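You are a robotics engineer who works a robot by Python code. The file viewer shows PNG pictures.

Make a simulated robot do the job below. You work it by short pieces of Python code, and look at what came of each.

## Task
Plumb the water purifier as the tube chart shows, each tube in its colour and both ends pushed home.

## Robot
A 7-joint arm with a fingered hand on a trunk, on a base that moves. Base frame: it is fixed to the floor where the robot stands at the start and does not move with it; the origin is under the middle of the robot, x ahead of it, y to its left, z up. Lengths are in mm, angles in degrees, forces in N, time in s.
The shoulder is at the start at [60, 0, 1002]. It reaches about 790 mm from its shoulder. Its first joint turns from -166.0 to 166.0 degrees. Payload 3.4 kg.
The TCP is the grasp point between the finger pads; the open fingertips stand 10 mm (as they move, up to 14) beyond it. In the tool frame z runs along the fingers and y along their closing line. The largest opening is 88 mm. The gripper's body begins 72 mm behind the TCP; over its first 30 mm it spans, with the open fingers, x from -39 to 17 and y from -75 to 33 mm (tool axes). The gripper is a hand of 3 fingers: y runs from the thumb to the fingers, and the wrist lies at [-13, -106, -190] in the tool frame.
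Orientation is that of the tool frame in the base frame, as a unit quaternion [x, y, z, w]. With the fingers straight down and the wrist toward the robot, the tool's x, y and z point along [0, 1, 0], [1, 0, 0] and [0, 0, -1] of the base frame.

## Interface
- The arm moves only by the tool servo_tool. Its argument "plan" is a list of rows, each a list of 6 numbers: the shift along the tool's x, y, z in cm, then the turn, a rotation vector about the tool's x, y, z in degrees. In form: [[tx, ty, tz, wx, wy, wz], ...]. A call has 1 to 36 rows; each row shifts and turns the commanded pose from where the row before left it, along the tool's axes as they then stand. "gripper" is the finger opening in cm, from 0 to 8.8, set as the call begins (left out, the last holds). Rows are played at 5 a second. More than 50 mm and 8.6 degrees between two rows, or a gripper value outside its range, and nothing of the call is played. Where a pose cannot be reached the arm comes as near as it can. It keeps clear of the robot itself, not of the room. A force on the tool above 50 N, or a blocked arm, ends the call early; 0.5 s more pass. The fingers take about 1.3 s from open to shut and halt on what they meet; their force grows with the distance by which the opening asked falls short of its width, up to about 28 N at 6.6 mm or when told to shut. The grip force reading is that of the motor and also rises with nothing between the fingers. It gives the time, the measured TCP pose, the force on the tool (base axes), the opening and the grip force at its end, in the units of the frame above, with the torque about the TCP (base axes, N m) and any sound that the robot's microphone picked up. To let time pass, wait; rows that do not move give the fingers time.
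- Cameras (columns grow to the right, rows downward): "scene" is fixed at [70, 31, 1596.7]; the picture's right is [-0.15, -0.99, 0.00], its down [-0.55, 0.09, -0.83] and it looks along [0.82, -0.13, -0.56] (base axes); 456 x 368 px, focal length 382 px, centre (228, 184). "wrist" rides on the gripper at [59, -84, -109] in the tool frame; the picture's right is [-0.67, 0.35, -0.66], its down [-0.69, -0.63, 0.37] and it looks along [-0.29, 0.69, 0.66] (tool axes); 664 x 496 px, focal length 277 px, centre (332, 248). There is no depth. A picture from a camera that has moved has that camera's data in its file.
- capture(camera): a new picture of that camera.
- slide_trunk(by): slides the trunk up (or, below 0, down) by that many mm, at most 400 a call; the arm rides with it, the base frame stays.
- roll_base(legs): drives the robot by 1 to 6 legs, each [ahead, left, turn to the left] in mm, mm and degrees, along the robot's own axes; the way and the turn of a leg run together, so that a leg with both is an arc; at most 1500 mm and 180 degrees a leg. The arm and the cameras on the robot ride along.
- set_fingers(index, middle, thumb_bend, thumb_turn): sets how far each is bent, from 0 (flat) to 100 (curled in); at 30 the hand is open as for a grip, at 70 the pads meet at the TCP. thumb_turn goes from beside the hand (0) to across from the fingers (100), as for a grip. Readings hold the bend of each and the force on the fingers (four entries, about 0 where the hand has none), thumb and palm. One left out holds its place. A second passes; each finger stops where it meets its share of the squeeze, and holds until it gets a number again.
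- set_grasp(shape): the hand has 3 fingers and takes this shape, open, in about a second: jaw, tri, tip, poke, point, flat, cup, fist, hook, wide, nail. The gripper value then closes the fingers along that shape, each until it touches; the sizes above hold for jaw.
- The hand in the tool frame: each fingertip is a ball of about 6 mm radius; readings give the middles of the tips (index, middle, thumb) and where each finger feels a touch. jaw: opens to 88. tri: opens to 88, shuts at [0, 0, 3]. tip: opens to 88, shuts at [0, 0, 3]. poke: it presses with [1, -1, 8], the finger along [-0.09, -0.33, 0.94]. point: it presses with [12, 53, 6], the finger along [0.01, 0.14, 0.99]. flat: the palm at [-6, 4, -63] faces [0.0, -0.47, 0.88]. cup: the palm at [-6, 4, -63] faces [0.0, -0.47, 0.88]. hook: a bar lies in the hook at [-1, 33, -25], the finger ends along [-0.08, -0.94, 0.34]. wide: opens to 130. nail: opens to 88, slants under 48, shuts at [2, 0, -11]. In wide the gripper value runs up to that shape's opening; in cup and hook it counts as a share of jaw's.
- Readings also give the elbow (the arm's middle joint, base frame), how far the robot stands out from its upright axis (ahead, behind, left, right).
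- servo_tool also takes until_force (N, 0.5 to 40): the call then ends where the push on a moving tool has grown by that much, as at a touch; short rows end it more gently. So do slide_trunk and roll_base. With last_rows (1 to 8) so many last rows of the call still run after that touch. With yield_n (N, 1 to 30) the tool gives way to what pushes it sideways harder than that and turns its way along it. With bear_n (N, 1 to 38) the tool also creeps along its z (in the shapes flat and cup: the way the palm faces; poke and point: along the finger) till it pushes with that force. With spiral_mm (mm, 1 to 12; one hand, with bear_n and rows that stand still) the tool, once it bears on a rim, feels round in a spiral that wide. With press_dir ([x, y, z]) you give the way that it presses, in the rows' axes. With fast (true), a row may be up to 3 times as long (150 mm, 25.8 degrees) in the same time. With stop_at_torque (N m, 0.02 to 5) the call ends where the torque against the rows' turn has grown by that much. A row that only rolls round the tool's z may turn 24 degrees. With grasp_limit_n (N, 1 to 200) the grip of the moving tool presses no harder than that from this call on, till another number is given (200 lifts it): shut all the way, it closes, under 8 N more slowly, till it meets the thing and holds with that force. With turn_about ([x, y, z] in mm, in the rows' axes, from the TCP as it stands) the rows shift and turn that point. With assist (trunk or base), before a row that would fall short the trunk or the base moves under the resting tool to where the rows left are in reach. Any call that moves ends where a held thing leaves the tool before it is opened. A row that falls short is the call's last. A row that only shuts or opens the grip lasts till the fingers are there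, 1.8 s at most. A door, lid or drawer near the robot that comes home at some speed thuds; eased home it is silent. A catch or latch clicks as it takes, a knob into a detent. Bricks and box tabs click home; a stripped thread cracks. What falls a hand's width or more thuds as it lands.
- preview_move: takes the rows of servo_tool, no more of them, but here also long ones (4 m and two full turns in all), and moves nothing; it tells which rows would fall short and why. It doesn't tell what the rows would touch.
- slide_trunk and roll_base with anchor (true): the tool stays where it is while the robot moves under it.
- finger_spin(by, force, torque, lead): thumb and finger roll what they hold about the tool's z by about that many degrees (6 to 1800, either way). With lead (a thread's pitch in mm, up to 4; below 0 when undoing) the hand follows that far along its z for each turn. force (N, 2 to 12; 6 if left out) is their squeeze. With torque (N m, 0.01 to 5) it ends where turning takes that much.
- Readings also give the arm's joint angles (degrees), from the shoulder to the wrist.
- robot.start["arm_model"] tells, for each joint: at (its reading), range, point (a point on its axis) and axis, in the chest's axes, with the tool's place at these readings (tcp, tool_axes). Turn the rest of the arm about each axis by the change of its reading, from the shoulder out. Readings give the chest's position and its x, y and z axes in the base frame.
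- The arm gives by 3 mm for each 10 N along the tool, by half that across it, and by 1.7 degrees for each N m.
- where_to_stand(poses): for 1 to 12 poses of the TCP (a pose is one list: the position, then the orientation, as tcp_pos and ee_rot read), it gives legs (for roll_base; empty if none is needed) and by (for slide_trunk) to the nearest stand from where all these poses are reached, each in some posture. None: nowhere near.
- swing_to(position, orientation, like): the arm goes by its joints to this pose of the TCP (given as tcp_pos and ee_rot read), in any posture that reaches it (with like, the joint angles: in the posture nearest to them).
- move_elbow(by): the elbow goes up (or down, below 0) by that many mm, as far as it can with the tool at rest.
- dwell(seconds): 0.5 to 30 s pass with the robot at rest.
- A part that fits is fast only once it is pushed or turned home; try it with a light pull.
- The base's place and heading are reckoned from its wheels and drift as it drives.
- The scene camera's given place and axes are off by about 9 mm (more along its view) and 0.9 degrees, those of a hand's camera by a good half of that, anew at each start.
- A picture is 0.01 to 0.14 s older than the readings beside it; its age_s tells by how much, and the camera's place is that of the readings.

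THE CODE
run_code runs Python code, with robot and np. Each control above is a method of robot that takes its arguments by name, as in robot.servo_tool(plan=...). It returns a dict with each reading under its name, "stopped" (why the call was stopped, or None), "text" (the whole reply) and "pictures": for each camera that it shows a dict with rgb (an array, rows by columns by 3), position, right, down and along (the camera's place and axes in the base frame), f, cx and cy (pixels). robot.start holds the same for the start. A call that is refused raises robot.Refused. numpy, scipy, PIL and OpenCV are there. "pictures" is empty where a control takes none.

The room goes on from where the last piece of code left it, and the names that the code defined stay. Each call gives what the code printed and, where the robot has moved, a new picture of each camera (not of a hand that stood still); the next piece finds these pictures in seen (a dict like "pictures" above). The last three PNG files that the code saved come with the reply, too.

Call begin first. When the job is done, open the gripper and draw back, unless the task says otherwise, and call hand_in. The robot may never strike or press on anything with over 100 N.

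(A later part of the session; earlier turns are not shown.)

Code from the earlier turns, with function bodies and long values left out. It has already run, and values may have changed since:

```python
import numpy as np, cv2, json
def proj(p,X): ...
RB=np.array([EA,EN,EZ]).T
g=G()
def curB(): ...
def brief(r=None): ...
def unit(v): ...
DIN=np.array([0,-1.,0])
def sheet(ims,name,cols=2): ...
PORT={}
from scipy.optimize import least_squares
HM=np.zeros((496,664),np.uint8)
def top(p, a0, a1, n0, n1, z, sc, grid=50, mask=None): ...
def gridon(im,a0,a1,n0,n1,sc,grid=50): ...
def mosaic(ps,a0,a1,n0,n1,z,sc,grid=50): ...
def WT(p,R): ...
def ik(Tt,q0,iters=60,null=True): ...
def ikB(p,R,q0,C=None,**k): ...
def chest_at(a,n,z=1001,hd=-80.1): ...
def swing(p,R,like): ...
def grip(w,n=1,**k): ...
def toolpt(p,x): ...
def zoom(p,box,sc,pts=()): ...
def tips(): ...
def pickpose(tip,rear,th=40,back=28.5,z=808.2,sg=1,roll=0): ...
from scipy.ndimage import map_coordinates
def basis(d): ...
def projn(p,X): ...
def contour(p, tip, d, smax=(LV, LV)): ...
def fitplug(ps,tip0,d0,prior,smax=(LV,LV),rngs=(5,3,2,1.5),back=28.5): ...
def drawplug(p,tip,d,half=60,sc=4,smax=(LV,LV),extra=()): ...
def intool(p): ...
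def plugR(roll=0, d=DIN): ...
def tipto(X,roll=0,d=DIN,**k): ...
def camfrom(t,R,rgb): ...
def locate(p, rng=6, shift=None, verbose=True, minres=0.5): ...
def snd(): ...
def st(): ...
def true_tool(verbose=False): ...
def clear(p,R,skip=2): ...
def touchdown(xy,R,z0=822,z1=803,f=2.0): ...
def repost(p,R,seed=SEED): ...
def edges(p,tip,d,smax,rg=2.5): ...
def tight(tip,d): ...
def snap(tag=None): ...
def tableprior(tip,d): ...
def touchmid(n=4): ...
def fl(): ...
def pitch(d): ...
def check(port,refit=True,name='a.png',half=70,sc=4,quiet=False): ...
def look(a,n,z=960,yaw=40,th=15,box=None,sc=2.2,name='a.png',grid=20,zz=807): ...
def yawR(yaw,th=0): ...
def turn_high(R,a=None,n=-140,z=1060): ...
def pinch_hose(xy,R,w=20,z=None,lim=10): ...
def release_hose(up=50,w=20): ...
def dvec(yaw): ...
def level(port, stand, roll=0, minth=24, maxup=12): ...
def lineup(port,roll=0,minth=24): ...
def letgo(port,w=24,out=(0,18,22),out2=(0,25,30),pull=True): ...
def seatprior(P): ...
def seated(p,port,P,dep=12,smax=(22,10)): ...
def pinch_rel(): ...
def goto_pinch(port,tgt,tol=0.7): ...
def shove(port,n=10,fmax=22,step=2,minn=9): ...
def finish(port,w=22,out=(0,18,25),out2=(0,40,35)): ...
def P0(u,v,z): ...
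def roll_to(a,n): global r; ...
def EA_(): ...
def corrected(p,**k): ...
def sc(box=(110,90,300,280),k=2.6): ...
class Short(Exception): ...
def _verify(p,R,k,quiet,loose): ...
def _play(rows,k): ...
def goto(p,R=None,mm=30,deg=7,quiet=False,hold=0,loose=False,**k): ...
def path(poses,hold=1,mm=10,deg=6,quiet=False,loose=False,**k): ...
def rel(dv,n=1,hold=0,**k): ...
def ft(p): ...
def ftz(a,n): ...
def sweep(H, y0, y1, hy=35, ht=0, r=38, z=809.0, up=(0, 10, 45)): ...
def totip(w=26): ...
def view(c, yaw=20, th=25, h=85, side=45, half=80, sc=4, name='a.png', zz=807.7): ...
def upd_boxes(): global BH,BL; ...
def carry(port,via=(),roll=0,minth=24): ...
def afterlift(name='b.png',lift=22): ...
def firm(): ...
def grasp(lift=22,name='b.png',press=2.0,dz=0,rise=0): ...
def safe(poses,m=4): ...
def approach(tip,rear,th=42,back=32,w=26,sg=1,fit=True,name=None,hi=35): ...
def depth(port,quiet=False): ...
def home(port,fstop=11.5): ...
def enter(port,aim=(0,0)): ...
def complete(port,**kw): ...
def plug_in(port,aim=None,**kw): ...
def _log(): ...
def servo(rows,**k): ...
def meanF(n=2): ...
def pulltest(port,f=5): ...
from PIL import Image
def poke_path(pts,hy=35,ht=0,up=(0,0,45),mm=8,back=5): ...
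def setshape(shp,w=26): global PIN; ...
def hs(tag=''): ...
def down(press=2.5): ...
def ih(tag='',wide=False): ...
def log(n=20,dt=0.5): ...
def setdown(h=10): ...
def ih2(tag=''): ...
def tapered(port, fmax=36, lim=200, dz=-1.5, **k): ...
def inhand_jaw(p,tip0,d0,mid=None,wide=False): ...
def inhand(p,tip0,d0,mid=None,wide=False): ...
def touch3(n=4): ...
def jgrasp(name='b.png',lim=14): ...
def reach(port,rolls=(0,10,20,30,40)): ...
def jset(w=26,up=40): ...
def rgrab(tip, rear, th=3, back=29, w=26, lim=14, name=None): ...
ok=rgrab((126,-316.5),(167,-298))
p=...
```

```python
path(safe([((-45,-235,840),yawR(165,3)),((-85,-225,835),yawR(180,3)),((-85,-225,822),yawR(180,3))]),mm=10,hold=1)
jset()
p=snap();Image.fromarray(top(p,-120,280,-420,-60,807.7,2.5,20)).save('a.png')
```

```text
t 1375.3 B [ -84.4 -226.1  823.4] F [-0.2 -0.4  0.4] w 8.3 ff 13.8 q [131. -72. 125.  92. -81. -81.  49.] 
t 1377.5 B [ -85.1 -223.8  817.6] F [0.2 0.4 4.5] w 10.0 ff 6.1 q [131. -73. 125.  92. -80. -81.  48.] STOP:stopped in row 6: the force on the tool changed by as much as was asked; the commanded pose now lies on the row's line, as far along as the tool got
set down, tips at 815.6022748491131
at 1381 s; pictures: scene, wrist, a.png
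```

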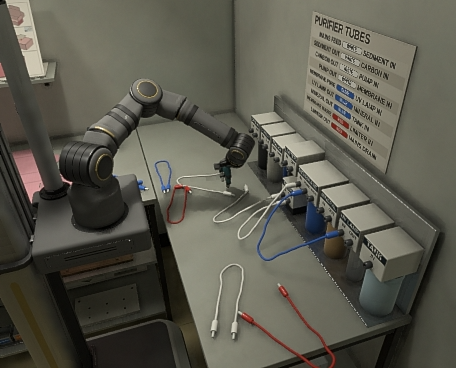

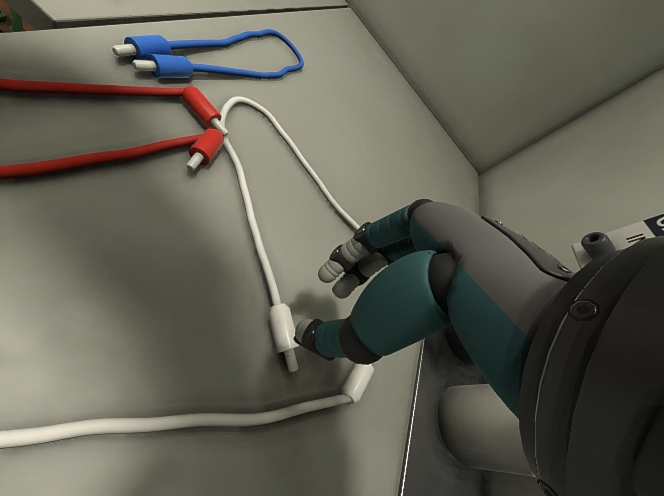

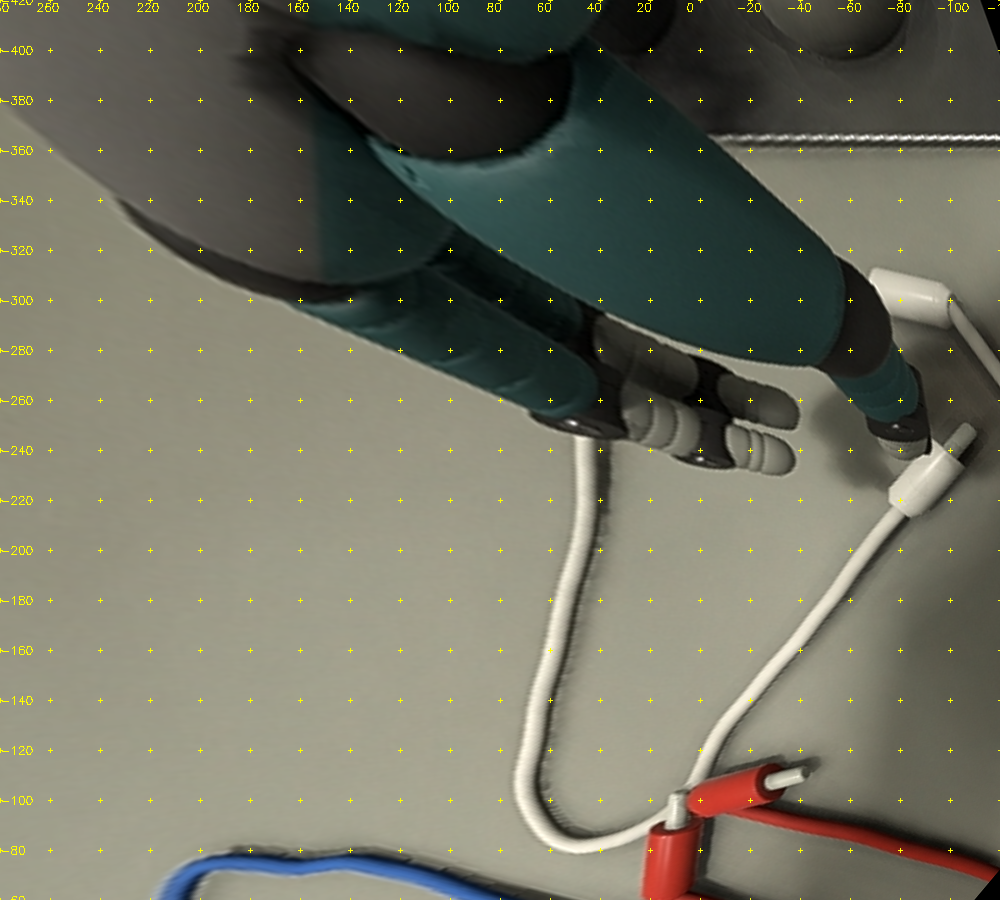

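```python
goto([-40,-200,1000],yawR(150,10),quiet=True)
repost(np.array([0,-220,1000.]),yawR(50,15),[110,-65,120,90,10,35,100])
view((60,-280),yaw=55,th=20,h=90,side=45,half=90);brief()
```

```text
to [ 80. -45. 109. 106.  13.  36.  79.] 0.0 path min [ -41.2 -335.3  999.6] max [  10.5 -201.6 1078.2]
not swung
t 1385.5 B [  10.7 -283.6  919.7] F [-0.6  0.2 -0.9] w 27.0 ff 0.0 q [ 97. -60. 116. 104. -90. -22. 172.] 
Traceback (most recent call last):
  File "code154", line 3, in <module>
    view((60,-280),yaw=55,th=20,h=90,side=45,half=90);brief()
    ~~~~^^^^^^^^^^^^^^^^^^^^^^^^^^^^^^^^^^^^^^^^^^^^^
  File "code87", line 22, in view
    goto(t,R,hold=2,quiet=True);p=snap();im=top(p,c[0]-half,c[0]+half,c[1]-half,c[1]+half,zz,sc,10 if half<=90 else 20)
    ~~~~^^^^^^^^^^^^^^^^^^^^^^^
  File "code78", line 14, in goto
    _play(rows_between(p0,R0,p,R,mm,deg)+[[0]*6]*hold,k);_verify(p,R,k,quiet,loose);return g.r
                                                         ~~~~~~~^^^^^^^^^^^^^^^^^^^
  File "code78", line 7, in _verify
    raise Short('fell short by %s, %.1f deg: %s'%(p1-p,er,g.r['text'][-250:]))
Short: fell short by [-11.2  24.7  22.7], 20.8 deg: travel left (down, up): [-585.0, 5.0]
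robot x, y, heading: [922.6, 316.9, -80.2]
stands out: [572.0, 272.0, 328.0, 266.0]
chest position: [925.5, 317.0, 1111.0]
chest axes: [[0.1683, -0.9857, 0.0004], [0.9857, 0.1683, -0.0012], [0.0011, 0.0006, 1.0]]
at 1385 s; pictures: scene, wrist
```

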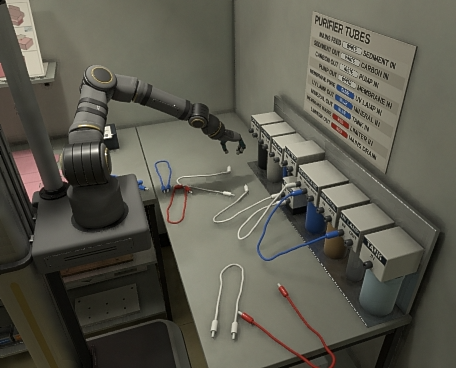

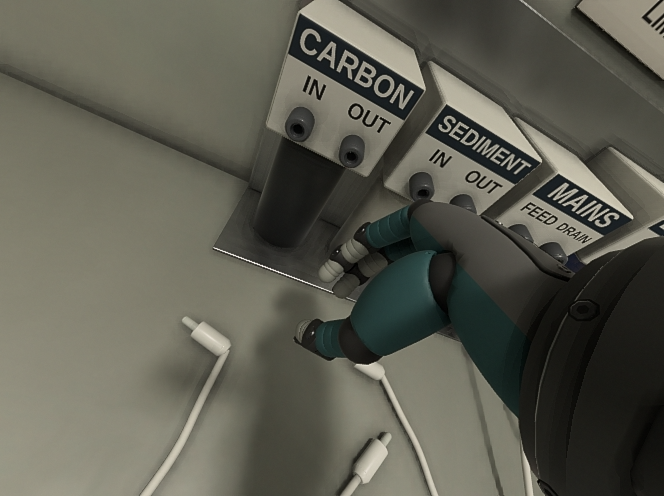

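```python
goto([0,-170,1000],yawR(85,20),quiet=True)
repost(np.array([0,-180,1000.]),yawR(55,20),[110,-65,120,90,10,35,100])
view((60,-280),yaw=55,th=20,h=90,side=45,half=90);brief()
```

```text
to [ 67. -38. 104. 119.   5.  25.  85.] 0.0 path min [  -7.5 -226.4  998.8] max [  16.9 -169.2 1045.9]
Traceback (most recent call last):
  File "code155", line 2, in <module>
    repost(np.array([0,-180,1000.]),yawR(55,20),[110,-65,120,90,10,35,100])
    ~~~~~~^^^^^^^^^^^^^^^^^^^^^^^^^^^^^^^^^^^^^^^^^^^^^^^^^^^^^^^^^^^^^^^^^
  File "code30", line 6, in repost
    if e<2 and path[:,2].min()>930 and path[:,1].min()>-290: swing(p,R,q)
                                                             ~~~~~^^^^^^^
  File "code18", line 5, in swing
    g.r=robot.swing_to(position=[float(x) for x in T[:3,3]],orientation=[float(x) for x in Rot.from_matrix(T[:3,:3]).as_quat()],like=[float(x) for x in like]);brief();return g.r
        ~~~~~~~~~~~~~~^^^^^^^^^^^^^^^^^^^^^^^^^^^^^^^^^^^^^^^^^^^^^^^^^^^^^^^^^^^^^^^^^^^^^^^^^^^^^^^^^^^^^^^^^^^^^^^^^^^^^^^^^^^^^^^^^^^^^^^^^^^^^^^^^^^^^^^^
Refused: it found no way there; nothing moved
at 1387 s; pictures: scene, wrist
```

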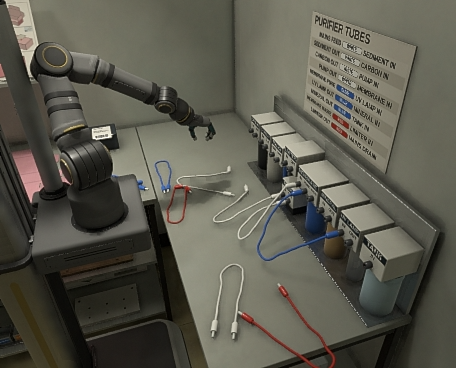

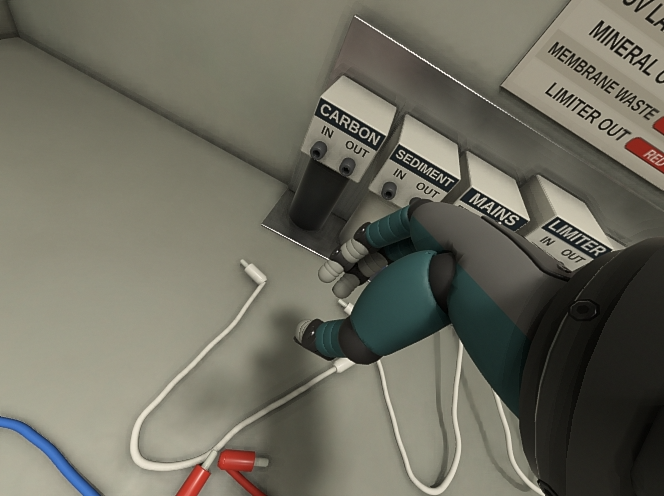

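```python
brief()
def repost2(cands,seeds):
    for p_,R_ in cands:
        for s in seeds:
            try:
                q0=np.array(g.r['joint angles']);repost(np.array(p_,float),R_,s)
                if np.abs(np.array(g.r['joint angles'])-q0).max()>3: return True
            except robot.Refused as e: print('refused',e)
    return False
repost2([((30,-230,1010),yawR(60,20)),((30,-230,1010),yawR(75,10))],[[110,-55,125,100,10,30,90],[-40,30,-20,100,0,40,70]])
```

```text
t 1386.9 B [   1.4 -169.8  999.3] F [-0.7 -0.4 -0.5] w 27.0 ff 0.1 q [ 66. -38.  94. 129. -99. -22. 164.] 
to [ 81. -44. 109. 106.  22.  27.  65.] 0.0 path min [   1.3 -263.4  998.8] max [  30.  -169.2 1063.3]
t 1389.9 B [  30.  -230.2 1010.1] F [0.6 0.3 0.4] w 27.0 ff 0.0 q [ 81. -43. 109. 106.  21.  27.  66.]
at 1390 s; pictures: scene, wrist
```

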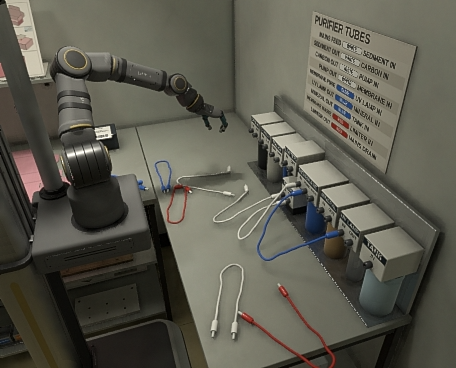

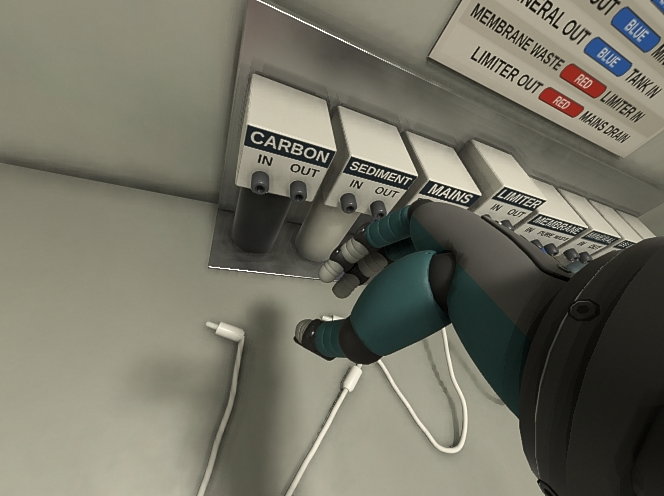

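```python
view((65,-285),yaw=60,th=15,h=90,side=45,half=90);brief()
```

```text
t 1391.5 B [  30.  -316.9  895.6] F [ 0.1 -0.1  0.3] w 27.0 ff 0.1 q [108. -64. 127.  82.  28.  26.  63.]
at 1391 s; pictures: scene, wrist, a.png
```

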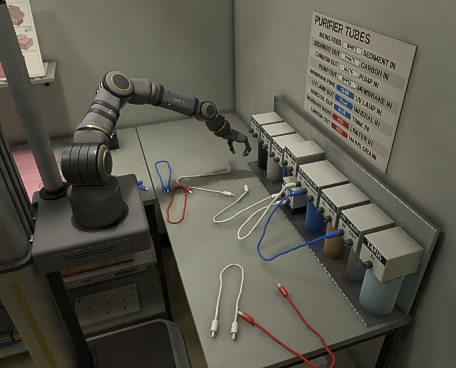

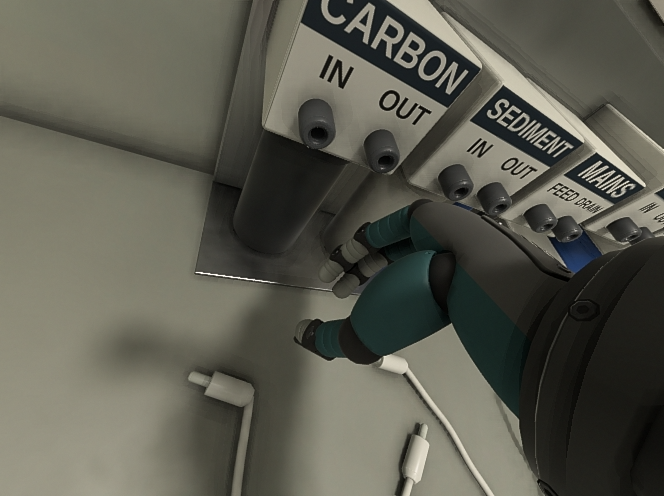

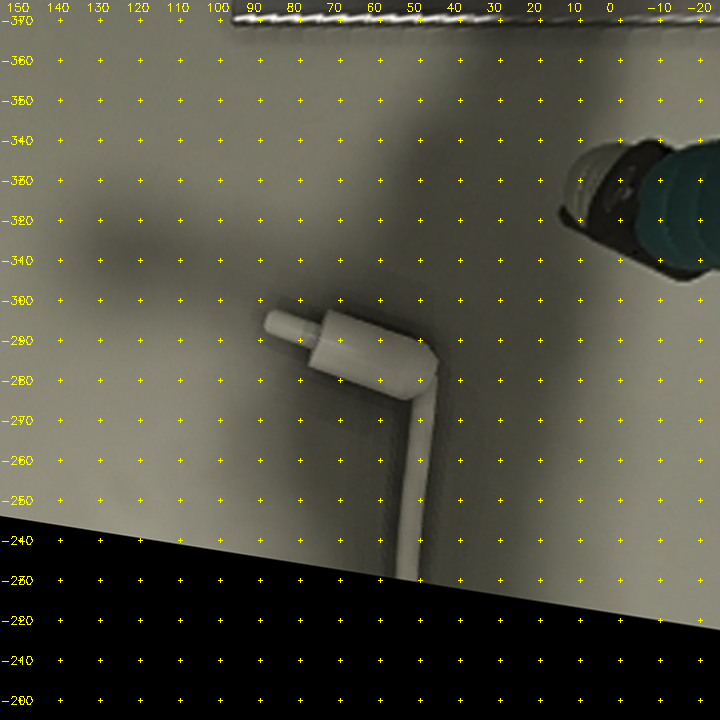

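```python
im=approach((89,-295.5),(47,-281),th=11,back=26.5,name='c.png')
i2=jgrasp()
if i2: reach('Ci',(30,33,36,40))
```

```text
clear (37.0, 5, 'table') (51.3, 7, 8)
t 1393.7 B [  63.5 -288.6  822.5] F [ 0.2  1.5 -0.8] w 27.0 ff 0.0 q [108. -71. 134.  80.  28.  19.  58.] 
fit [  89.  -295.6  807.7] [ 54.  -19.3  -0.1] 5.0
[-0.   3.  -0.1] [809.1 805.7 809.9]
down t 1396.4 w 27.1 ff 0.0 [0.0, 0.2, 0.1, 0.0, 0.0] touch [None, [-13.8, 16.7, 8.9], None] tips [5.1, 19.8, 3.1] [0.1, -20.0, 1.4] stopped in row 7: the force on the tool changed by as much as was asked; the commanded pose now lies on the row's line, as far along as the tool got
shut t 1398.0 w 9.5 ff 14.5 [6.8, 5.1, 0.1, 0.0, 11.9] touch [[4.1, 7.2, 4.2], [-8.6, 5.7, 4.5], [-0.1, -7.7, 4.1]] tips [3.0, 9.8, 2.3] [0.0, -12.4, 2.0] 
on table: tip [25.5 -0.8 10. ] pitch 11.0 yaw 3.7 c 5.1
touch [  3.7   6.2   4.3 -10.1   6.1   3.7  -1.   -7.8   4.1] yaw 0.4 mid [-1.1 -0.8  4.1] axis there [-1.1 -2.5  4.8]
inhand [24.9 -0.5 12.3] 15.7 c 7.3 w 8.1 ff 13.9
Ci 30 0.0 [129. -77. 110.  34.  54.  77. 115.] (-1.5, 2, 8) [  54.7 -287.5 1168. ] 566.0
Ci 33 0.0 [127. -75. 112.  40.  56.  74. 113.] (-1.5, 2, 8) [  43.8 -287.5 1167.3] 560.0
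Ci 36 0.0 [126. -74. 113.  45.  58.  72. 110.] (-1.5, 2, 8) [  33.  -287.5 1166.1] 554.0
Ci 40 0.0 [125. -72. 114.  50.  61.  69. 107.] (-1.5, 2, 8) [  18.6 -287.5 1163.5] 547.0
at 1401 s; pictures: scene, wrist, c.png, b.png
```

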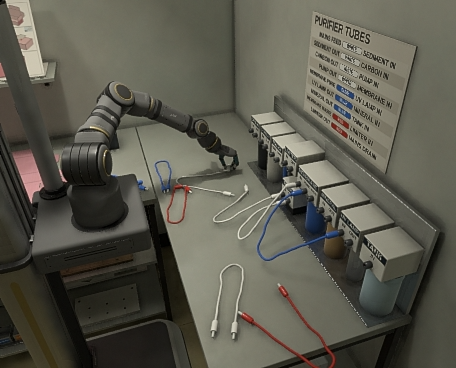

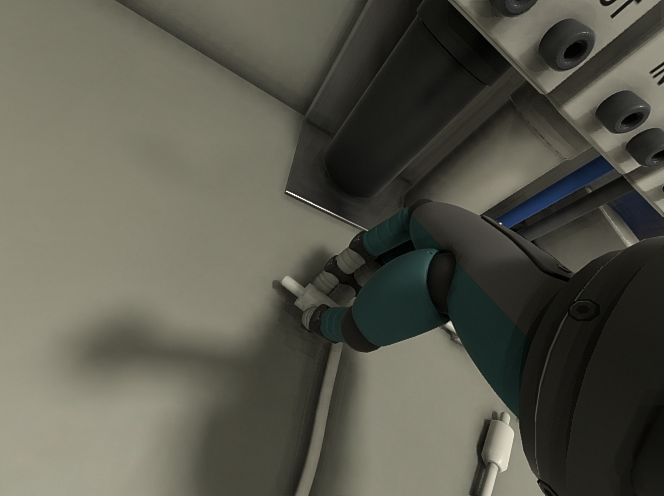

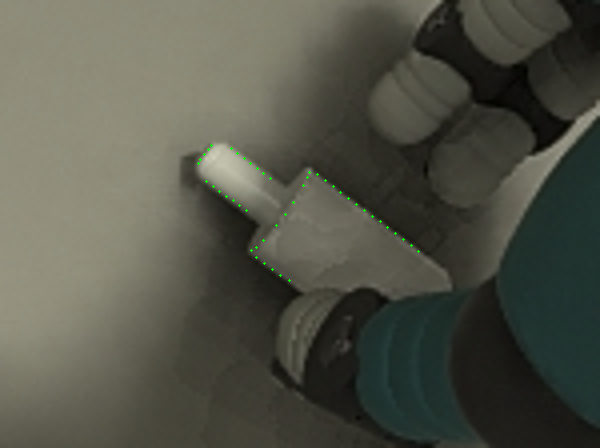

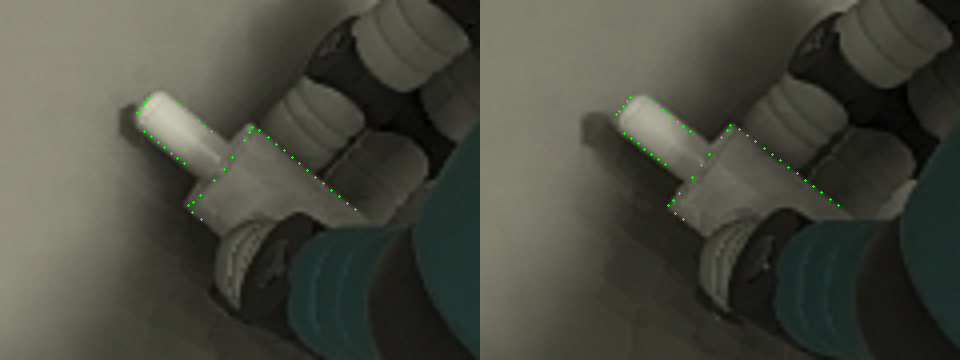

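```python
def jtouch(n=8):
    T=touch3(n)
    if T is None: print('no three-finger hold',g.r.get('touch'));return None
    ty=(T[0,1]-T[1,1])/(T[0,0]-T[1,0]);tm=((T[0]*0.64+T[1]*0.36)+T[2])/2
    print('touch',T.ravel(),'yaw',round(ty*57.3,1),'mid',tm,'was',g.jt[0],round(g.jt[1]*57.3,1))
    return tm,ty
def jcarry(port,via=(),roll=0,stand=40):
    P=PORT[port];t=curB()[0]
    goto([t[0],max(t[1],-290),max(t[2],850)],quiet=True,mm=12)
    for v in via: tipto(v,roll=roll*0.6,mm=15,deg=6,quiet=True)
    tipto(P+[0,stand,0],roll=roll,mm=12,deg=5,hold=2)
    r=jtouch(8)
    if r is None: return False
    g.jyaw=0.35*g.jyaw+0.65*r[1]
    ims=[check(port,name=None)];g.P0=g.P.copy()
    R=plugR(roll);goto(g.P+[0,18,0]-R@g.tip,R,mm=6,deg=4,hold=2,quiet=True);ims.append(check(port,name=None));print('P',g.P0,g.P)
    sheet(ims,'a.png',2);return True
jcarry('Ci',via=[(62,-300,920)],roll=33)
```

```text
t 1407.1 B [  57.  -302.3  962.6] F [-0.7  0.4 -0.1] w 7.9 ff 14.1 q [112. -63. 118.  67.  46.  64. 109.] 
touch [ 4.1  6.   3.8 -8.9  5.9  4.1 -1.  -8.2  3.9] yaw 0.6 mid [-0.8 -1.1  3.9] was [-1.1 -0.8  4.1] 0.4
off [ 1.3 38.9  0.7] dir [1.3 2.7] | hand [25.2 -1.9 11.5] 14.0 c 7.9 | F [ 0.3  0.  -0.8] ff 13.8 w 7.9 
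locate: too few 0
off [-1.3 21.  -1.2] dir [ 0.4 -0.6] | hand [24.8 -2.  11.9] 14.9 c 8.2 | F [ 0.6 -0.1 -0.3] ff 14.3 w 8.9 
P [  61.4 -367.8  960.7] [  62.2 -369.   959.3]
at 1417 s; pictures: scene, wrist, a.png
```

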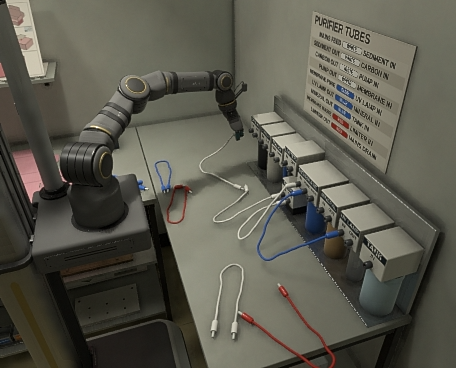

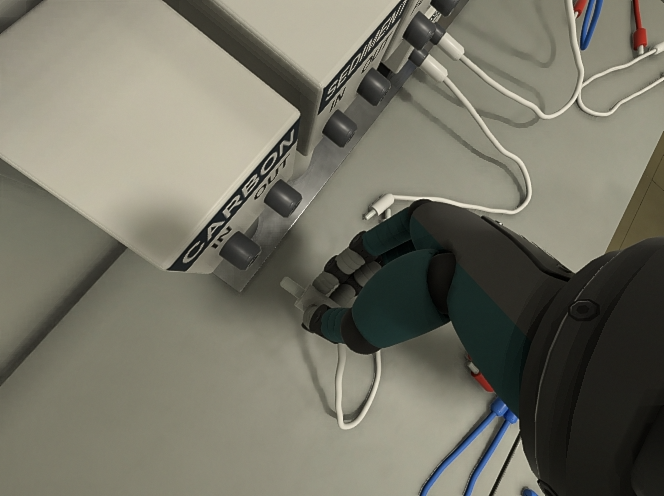

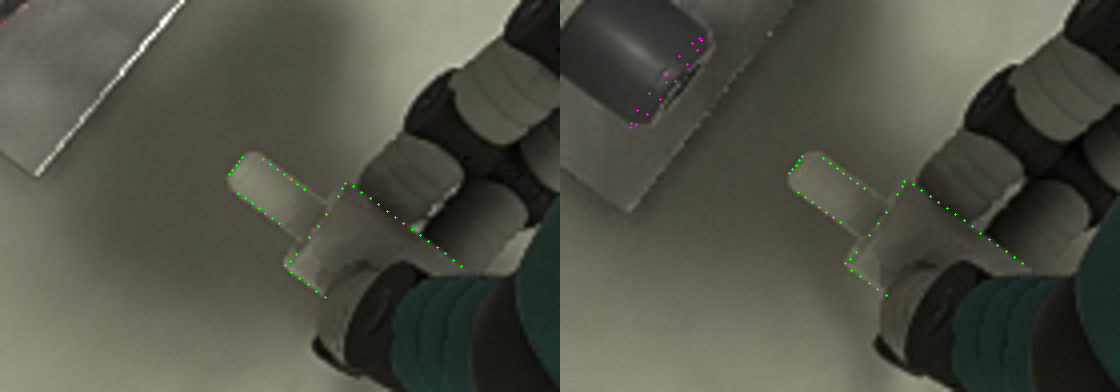

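```python
p=snap();Image.fromarray(zoom(p,(200,170,340,330),7)).save('a.png')
```

```text
at 1417 s; pictures: a.png
```

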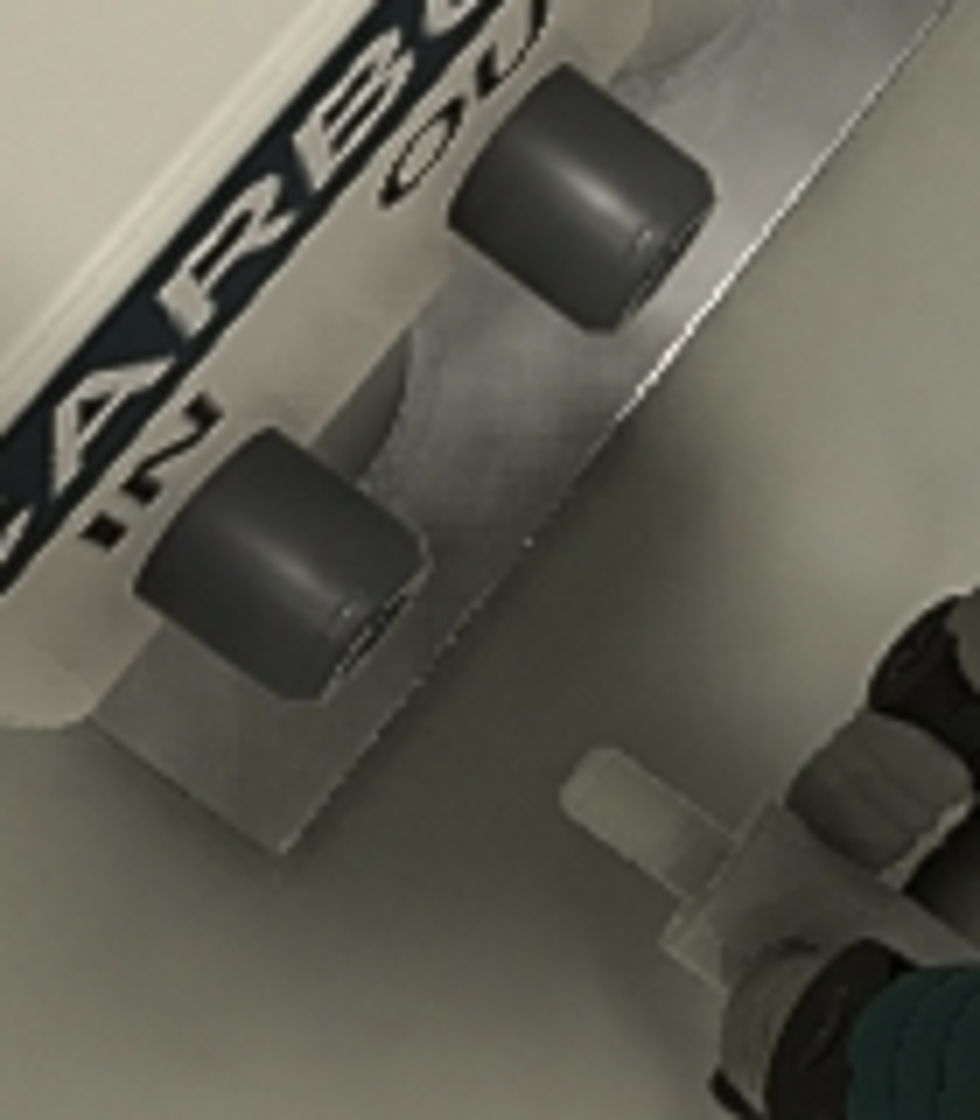

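```python
RP=7.9;LP=15.5
def bcont(p,P,rp=None,lp=None,front=True):
    rp=RP if rp is None else rp;lp=LP if lp is None else lp
    d=np.array(DIN,float);v=unit(P+d*7-p['position']);u=unit(np.cross(d,v));w=np.cross(u,d);X=[];N=[]
    for sg in (1,-1):
        for t in np.arange(3,13.5,1.5): X.append(P+d*t+sg*rp*u);N.append(sg*u)
    if (p['position']-P)[1]>-lp+6:
        for ph in np.radians([-55,-35,-12,12,35,55]):
            e=np.sin(ph)*u-np.cos(ph)*w;X.append(P+d*lp+e*rp);N.append(d)
    if front:
        for ph in np.radians([-60,-45,45,60]):
            e=np.sin(ph)*u+np.cos(ph)*w*(1 if (p['position']-P)[1]>0 else -1);X.append(P+e*(rp-1.4));N.append(-d)
    return np.array(X),np.array(N)
def fitport(p,port,P0,others=None,free=False,sig=(1,1,1),verbose=False):
    global RP,LP
    names=[port]+[n for n in (others if others is not None else PORT) if n!=port and (others is not None or np.linalg.norm(PORT[n]-PORT[port])<65)]
    offs=[PORT[n]-PORT[port] for n in names];im=cv2.GaussianBlur(np.asarray(p['rgb']).astype(np.float32),(0,0),0.6);x=np.zeros(5)
    def model(x):
        o=[bcont(p,P0+x[:3]+f,RP+x[3],LP+x[4],front=n not in g.done) for f,n in zip(offs,names)];return np.concatenate([a for a,b in o]),np.concatenate([b for a,b in o])
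    for rg in (4,2.5,1.5,1.5):
        X,N=model(x);uv=projn(p,X);nn=projn(p,X+N*0.1)-uv;nn/=np.linalg.norm(nn,axis=1)[:,None];x0=x.copy();n0=len(X)
        ts=np.arange(-rg-0.5,rg+0.51,0.25);S=uv[:,None]+nn[:,None]*ts[None,:,None]
        c=np.stack([map_coordinates(im[...,k],[S[...,1],S[...,0]],order=1,mode='nearest') for k in range(3)],-1)
        gr=np.linalg.norm(c[:,4:]-c[:,:-4],axis=-1);tt=ts[2:-2];j=(gr*np.exp(-0.5*(tt/rg)**2)).argmax(1);gm=gr[np.arange(len(j)),j]
        ww=np.clip(gr-0.7*gm[:,None],0,None)*(np.abs(tt[None]-tt[j][:,None])<1.1);t=(ww*tt).sum(1)/(ww.sum(1)+1e-9);q=uv+nn*t[:,None];wt=np.clip(gm/20,0,1)
        vis=np.array([0<=u<664 and 0<=v<496 and HM[int(v),int(u)]==0 for u,v in uv]);wt=wt*vis
        def res(x):
            Xn=model(x)[0]
            if len(Xn)!=n0: Xn=X+(x-x0)[:3]
            o=((projn(p,Xn)-q)*nn).sum(1)*wt/0.5;o=np.sign(o)*np.sqrt(np.log1p(o**2))
            return np.concatenate([o,x[:3]/np.array(sig),x[3:]/(1.0 if free else 0.08)])
        sol=least_squares(res,x);x=sol.x
    if verbose: print('fitport',names,P0+x[:3],x[3:].round(2),round(sol.cost,1),int((wt>0.5).sum()),'of',n0)
    g.pX=model(x)[0];return P0+x[:3],x,sol.cost
P1,x,c=fitport(p,'Ci',g.P0,free=True,verbose=True,sig=(2,2,2))
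box=(200,170,340,330);im=zoom(p,box,7)
for uv in (projn(p,g.pX)+0.5-box[:2])*7-0.5: cv2.circle(im,(int(round(uv[0])),int(round(uv[1]))),2,(255,0,255),-1)
Image.fromarray(im).save('a.png')
print(fitport(p,'Ci',g.P0,free=True,verbose=True,sig=(2,2,2),others=['Co'])[0])
```

```text
fitport ['Ci', 'Co'] [  61.3 -367.7  958.5] [ 0.4 -0.2] 6.1 48 of 48
fitport ['Ci', 'Co'] [  61.3 -367.7  958.5] [ 0.4 -0.2] 6.1 48 of 48
[  61.3 -367.7  958.5]
at 1417 s; pictures: a.png
```

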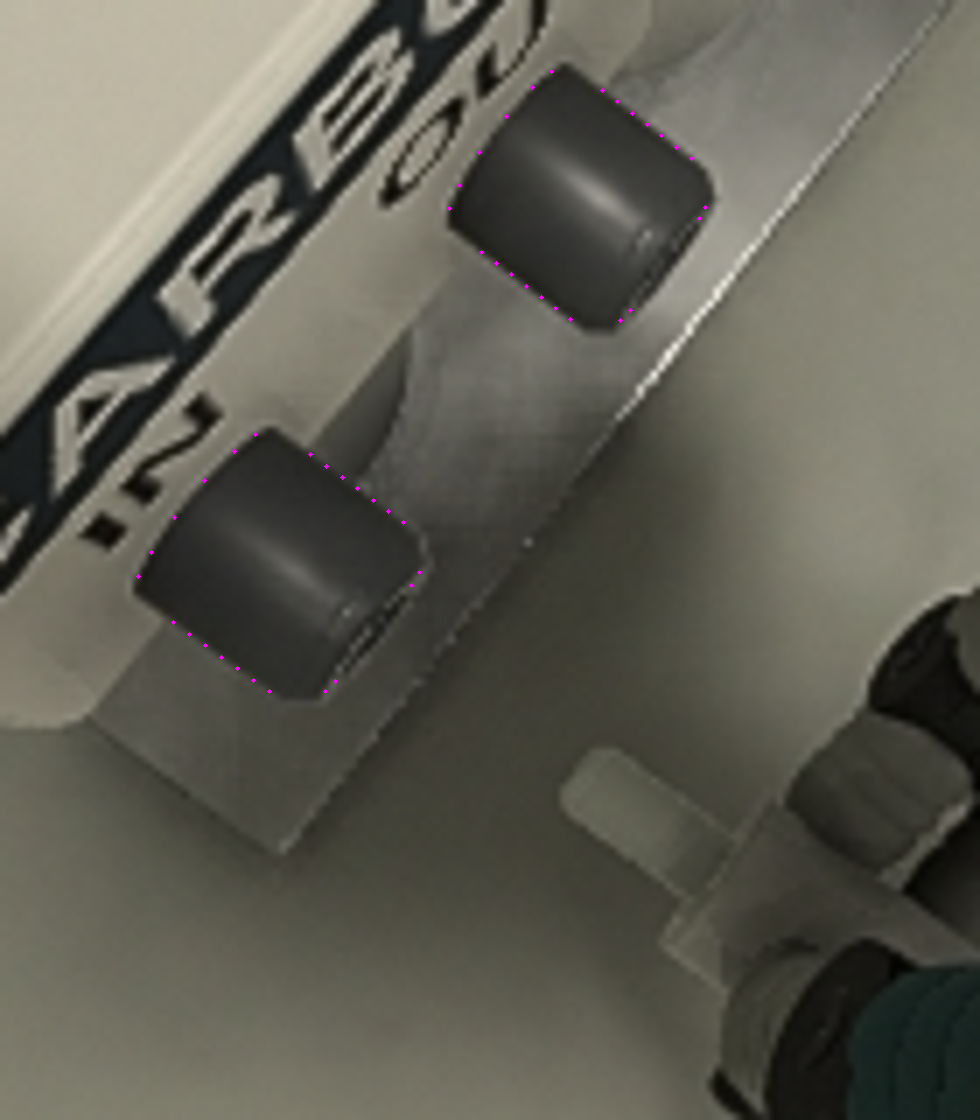

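```python
RP=8.3;LP=15.3
def jcheck(port,refit=True,half=70,sc=4,quiet=False):
    p=snap();c=0
    if refit: g.tip,g.dir,c=inhand(p,g.tip,g.dir)
    P,x,cp=fitport(p,port,g.P0,sig=(1.5,1.5,1.5))
    if cp>22: P=g.P
    t,R=p['tool'];tip=t+R@g.tip;F=np.array(g.r.get('mean force',g.r['force']))@RB
    if not quiet: print('off',tip-P,'dir',(R@g.dir*57.3)[[0,2]],'| hand',g.tip,pitch(g.dir),'c',round(c,1),'| P',P,round(cp,1),'| F',F,'ff',g.r['finger_force'],'w',g.r['gripper_width'],snd() or '')
    cc=proj(p,tip-R@g.dir*4);box=(int(cc[0]-half),int(cc[1]-half*0.7),int(cc[0]+half),int(cc[1]+half*0.7));im=zoom(p,box,sc)
    im=np.clip(255*(im/255.)**0.7,0,255).astype(np.uint8).copy()
    for uv in (projn(p,contour(p,tip,R@g.dir,(20,4))[0])+0.5-box[:2])*sc-0.5: cv2.circle(im,(int(round(uv[0])),int(round(uv[1]))),1,(0,255,0),-1)
    for uv in (projn(p,g.pX)+0.5-box[:2])*sc-0.5: cv2.circle(im,(int(round(uv[0])),int(round(uv[1]))),1,(255,0,255),-1)
    g.P=P;g.off=tip-P;g.F=F;g.c=c;return im
def held():
    t=g.r.get('touch');return bool(t and t[2] and (t[0] or t[1]) and g.r['gripper_width']>4.5)
g.P0=np.array([61.4,-367.8,959.3]);ims=[jcheck('Ci')]
A=np.zeros(3)
rel(A+[0,7,0]-g.off,3,1);ims.append(jcheck('Ci'))
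for i in range(2):
    rel((A+[0,3,0]-g.off)*[0.8,1,0.8],1,1);ims.append(jcheck('Ci'))
sheet(ims,'a.png',2)
```

```text
off [-0.4 19.7 -0.4] dir [ 0.6 -0.7] | hand [24.8 -2.  11.9] 15.0 c 7.7 | P [  61.3 -367.7  958.5] 5.6 | F [ 0.6 -0.1 -0.3] ff 14.3 w 8.9 
off [-0.2  6.1 -0.1] dir [ 0.7 -1.2] | hand [24.5 -2.  12.1] 15.5 c 8.7 | P [  61.3 -367.3  960.1] 7.0 | F [-0.9 -1.1 -0.7] ff 13.9 w 8.9 
off [-0.1  2.7 -0.3] dir [ 0.7 -0.8] | hand [24.9 -2.  12.1] 15.1 c 7.5 | P [  61.5 -367.8  958.3] 8.0 | F [-0.2 -0.1  0.5] ff 13.8 w 8.9 
off [-0.   3.1 -0.3] dir [ 0.8 -1.2] | hand [24.8 -1.9 12.2] 15.5 c 8.8 | P [  61.4 -367.9  958.3] 7.9 | F [ 0.8  1.2 -0.1] ff 14.4 w 8.9
at 1419 s; pictures: scene, wrist, a.png
```

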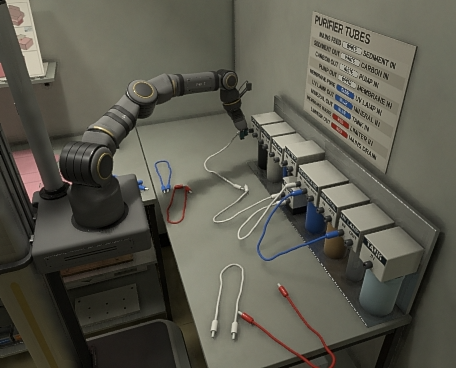

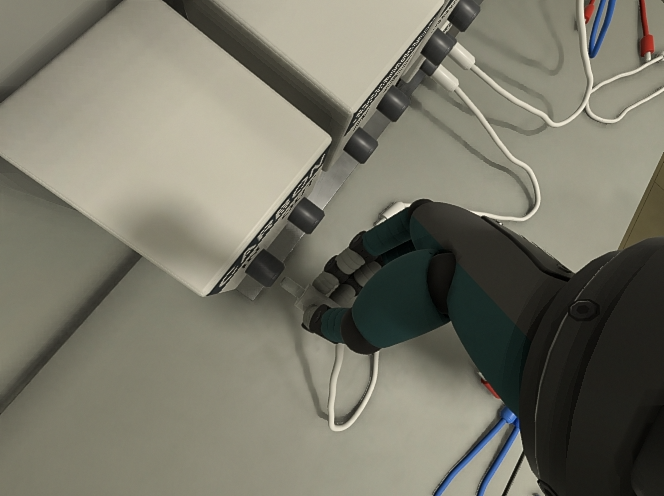

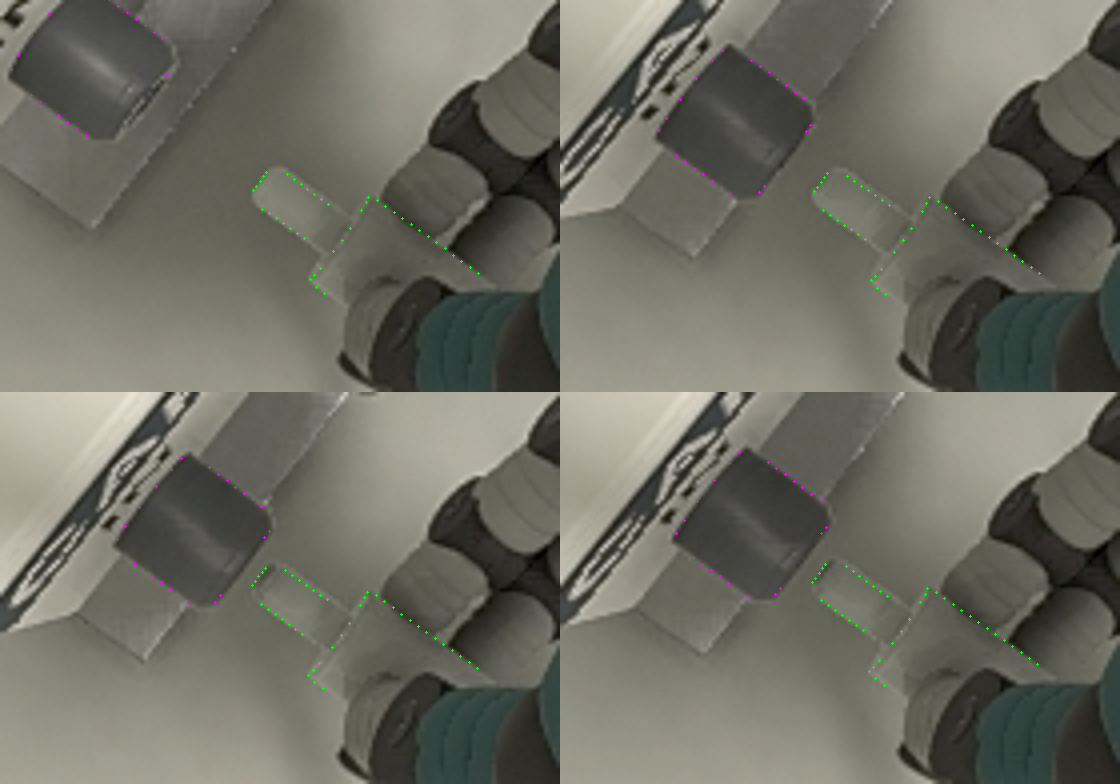

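```python
ims=[]
rel([0,-2.2,0.6],1,2);ims.append(jcheck('Ci'))
for i in range(4):
    if g.F[1]>3.5 or not held(): break
    rel([0,-1.4,0],1,2);ims.append(jcheck('Ci'))
sheet(ims,'a.png',3)
```

```text
off [ 0.2 -0.2  1.5] dir [ 1.  -0.7] | hand [25.3 -2.1 12.2] 15.2 c 9.5 | P [  61.  -368.   959.4] 8.2 | F [ 0.4 -0.3 -0.4] ff 13.8 w 8.9 
off [ 0.2 -0.4  0.8] dir [ 1.  -1.1] | hand [24.3 -2.1 12.1] 15.5 c 8.8 | P [  61.1 -368.7  960.4] 8.6 | F [ 0.1  0.1 -0.4] ff 14.0 w 8.9 
off [ 0.2 -1.5  0.8] dir [ 1.4 -1.6] | hand [23.9 -2.2 12.3] 16.1 c 11.7 | P [  60.3 -367.2  959.6] 7.7 | F [0.1 0.6 0.5] ff 14.0 w 8.9 
off [ 0.5 -2.3  0.3] dir [ 1.6 -2.3] | hand [23.5 -2.1 12.6] 16.9 c 14.9 | P [  61.  -367.   959.2] 8.3 | F [-0.5  2.1  0.4] ff 14.2 w 8.9 
off [-0.2  0.7  1.3] dir [ 1.2 -1.4] | hand [20.  -2.2 11.1] 15.9 c 14.3 | P [  61.5 -368.2  959.3] 7.3 | F [-0.5  2.7  0.6] ff 13.9 w 8.9
at 1423 s; pictures: scene, wrist, a.png
```

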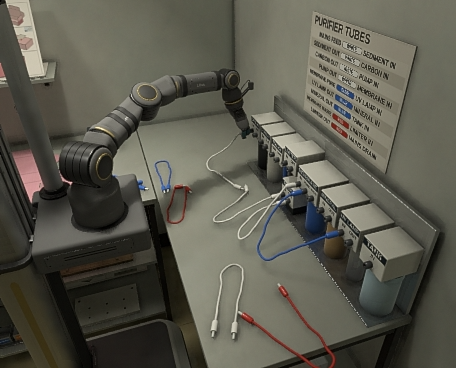

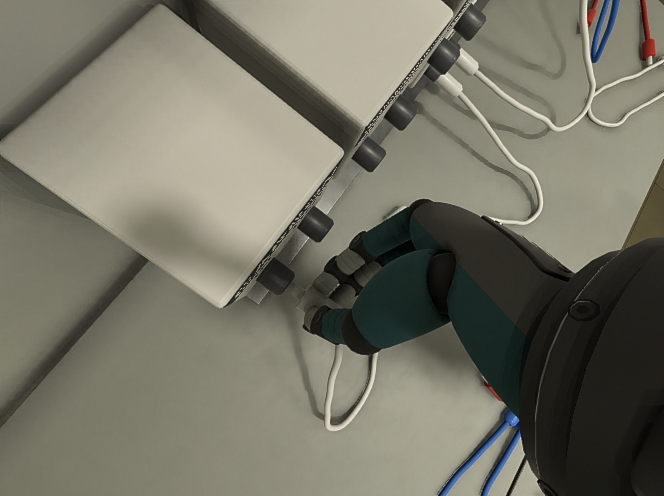

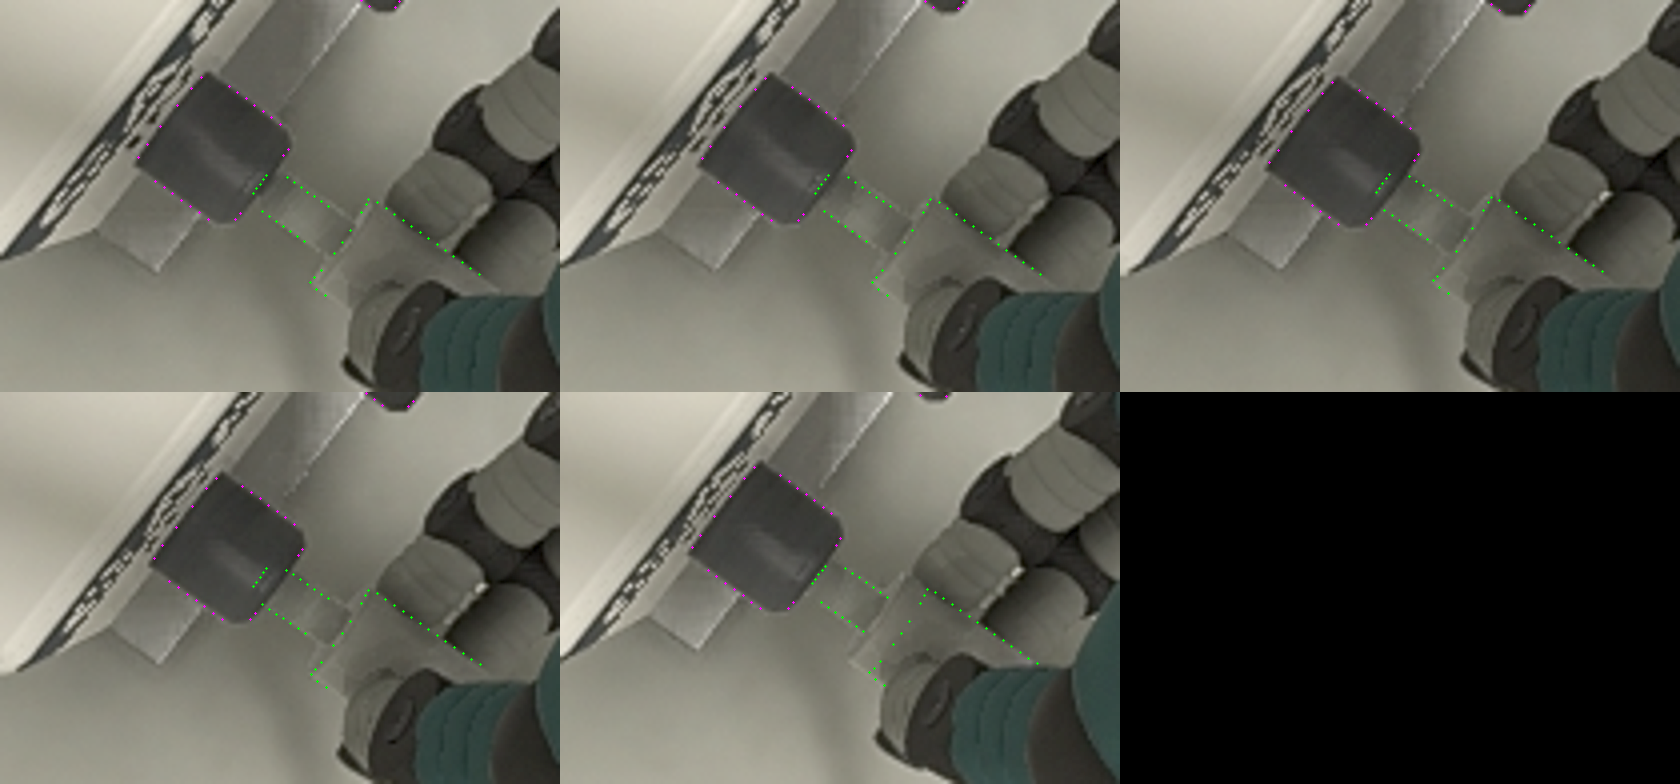

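```python
g.tip=np.array([24.8,-2,12.1]);g.dir=unit([np.cos(np.radians(15.3)),g.jyaw,np.sin(np.radians(15.3))])
def jhome(port,fmax=32,n=16,maxdep=17.5):
    snapped=False;ims=[];grip(0,2,grasp_limit_n=200)
    for i in range(n):
        corr=np.clip(g.F*[0.2,0,0.2],-0.5,0.5)*(np.abs(g.F)>1.5)
        rel(corr+[0,-2,0],1,2);h=snd();im=jcheck(port,refit=False,quiet=True);ims.append(im)
        print('  off',g.off,'F',g.F,'ff',g.r['finger_force'],'w',g.r['gripper_width'],h or '')
        if g.r['stopped'] or not held() or np.linalg.norm(g.F[[0,2]])>6.5 or g.F[1]>fmax or -g.off[1]>maxdep: snapped|=any('snap' in x for x in h);break
        if g.F[1]>8 and -g.off[1]<3: print('stuck at the mouth');break
        if snapped and g.F[1]>13: break
        snapped|=any('snap' in x for x in h)
    sheet(ims[-3:],'a.png',3);return snapped
print(jhome('Ci'))
```

```text
** 1425.6 heard: thud
  off [-1.2 -7.7  1.5] F [-0.1  0.   0.4] ff 28.1 w 0.2 ['heard: thud']
False
at 1427 s; pictures: scene, wrist, a.png
```

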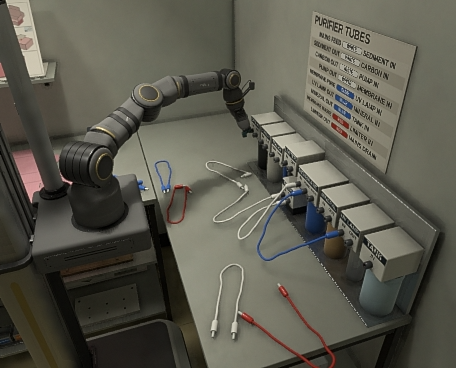

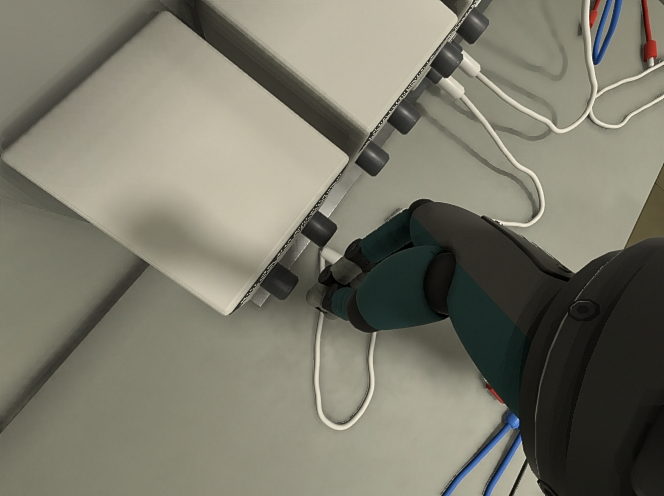

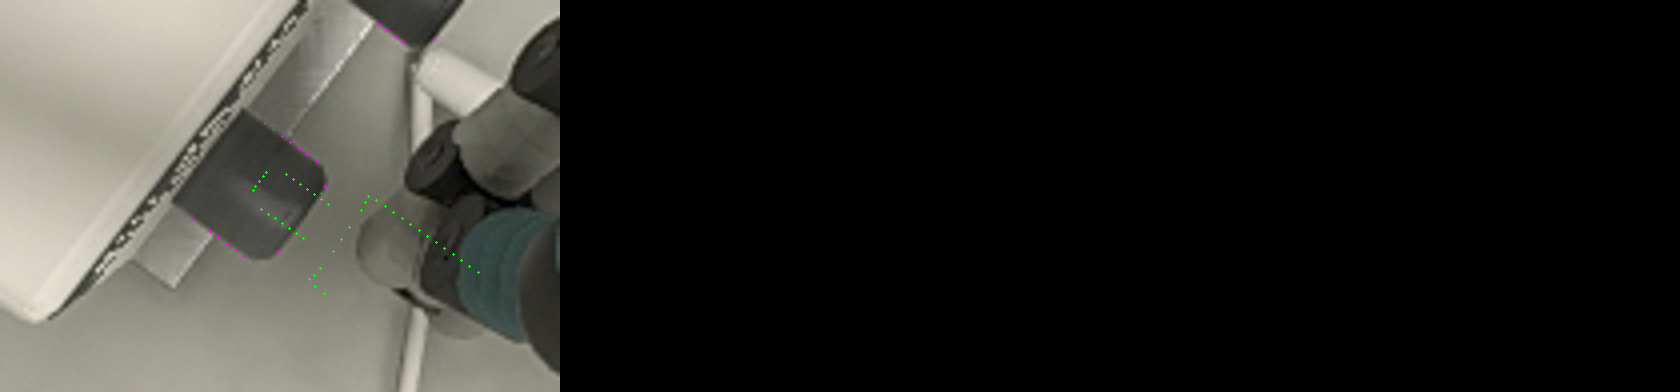

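```python
grip(26,2,grasp_limit_n=200)
rel([0,60,0],3,0)
goto([10,-250,950],yawR(45,20),hold=2)
p=snap();Image.fromarray(top(p,-160,200,-400,-60,807.7,2.8,20)).save('a.png')
```

```text
t 1433.4 B [  10.6 -248.4  949.4] F [-0.1 -0.1  0.2] w 25.0 ff 0.2 q [ 86. -59. 111. 101.  29.  32.  78.]
at 1433 s; pictures: scene, wrist, a.png
```

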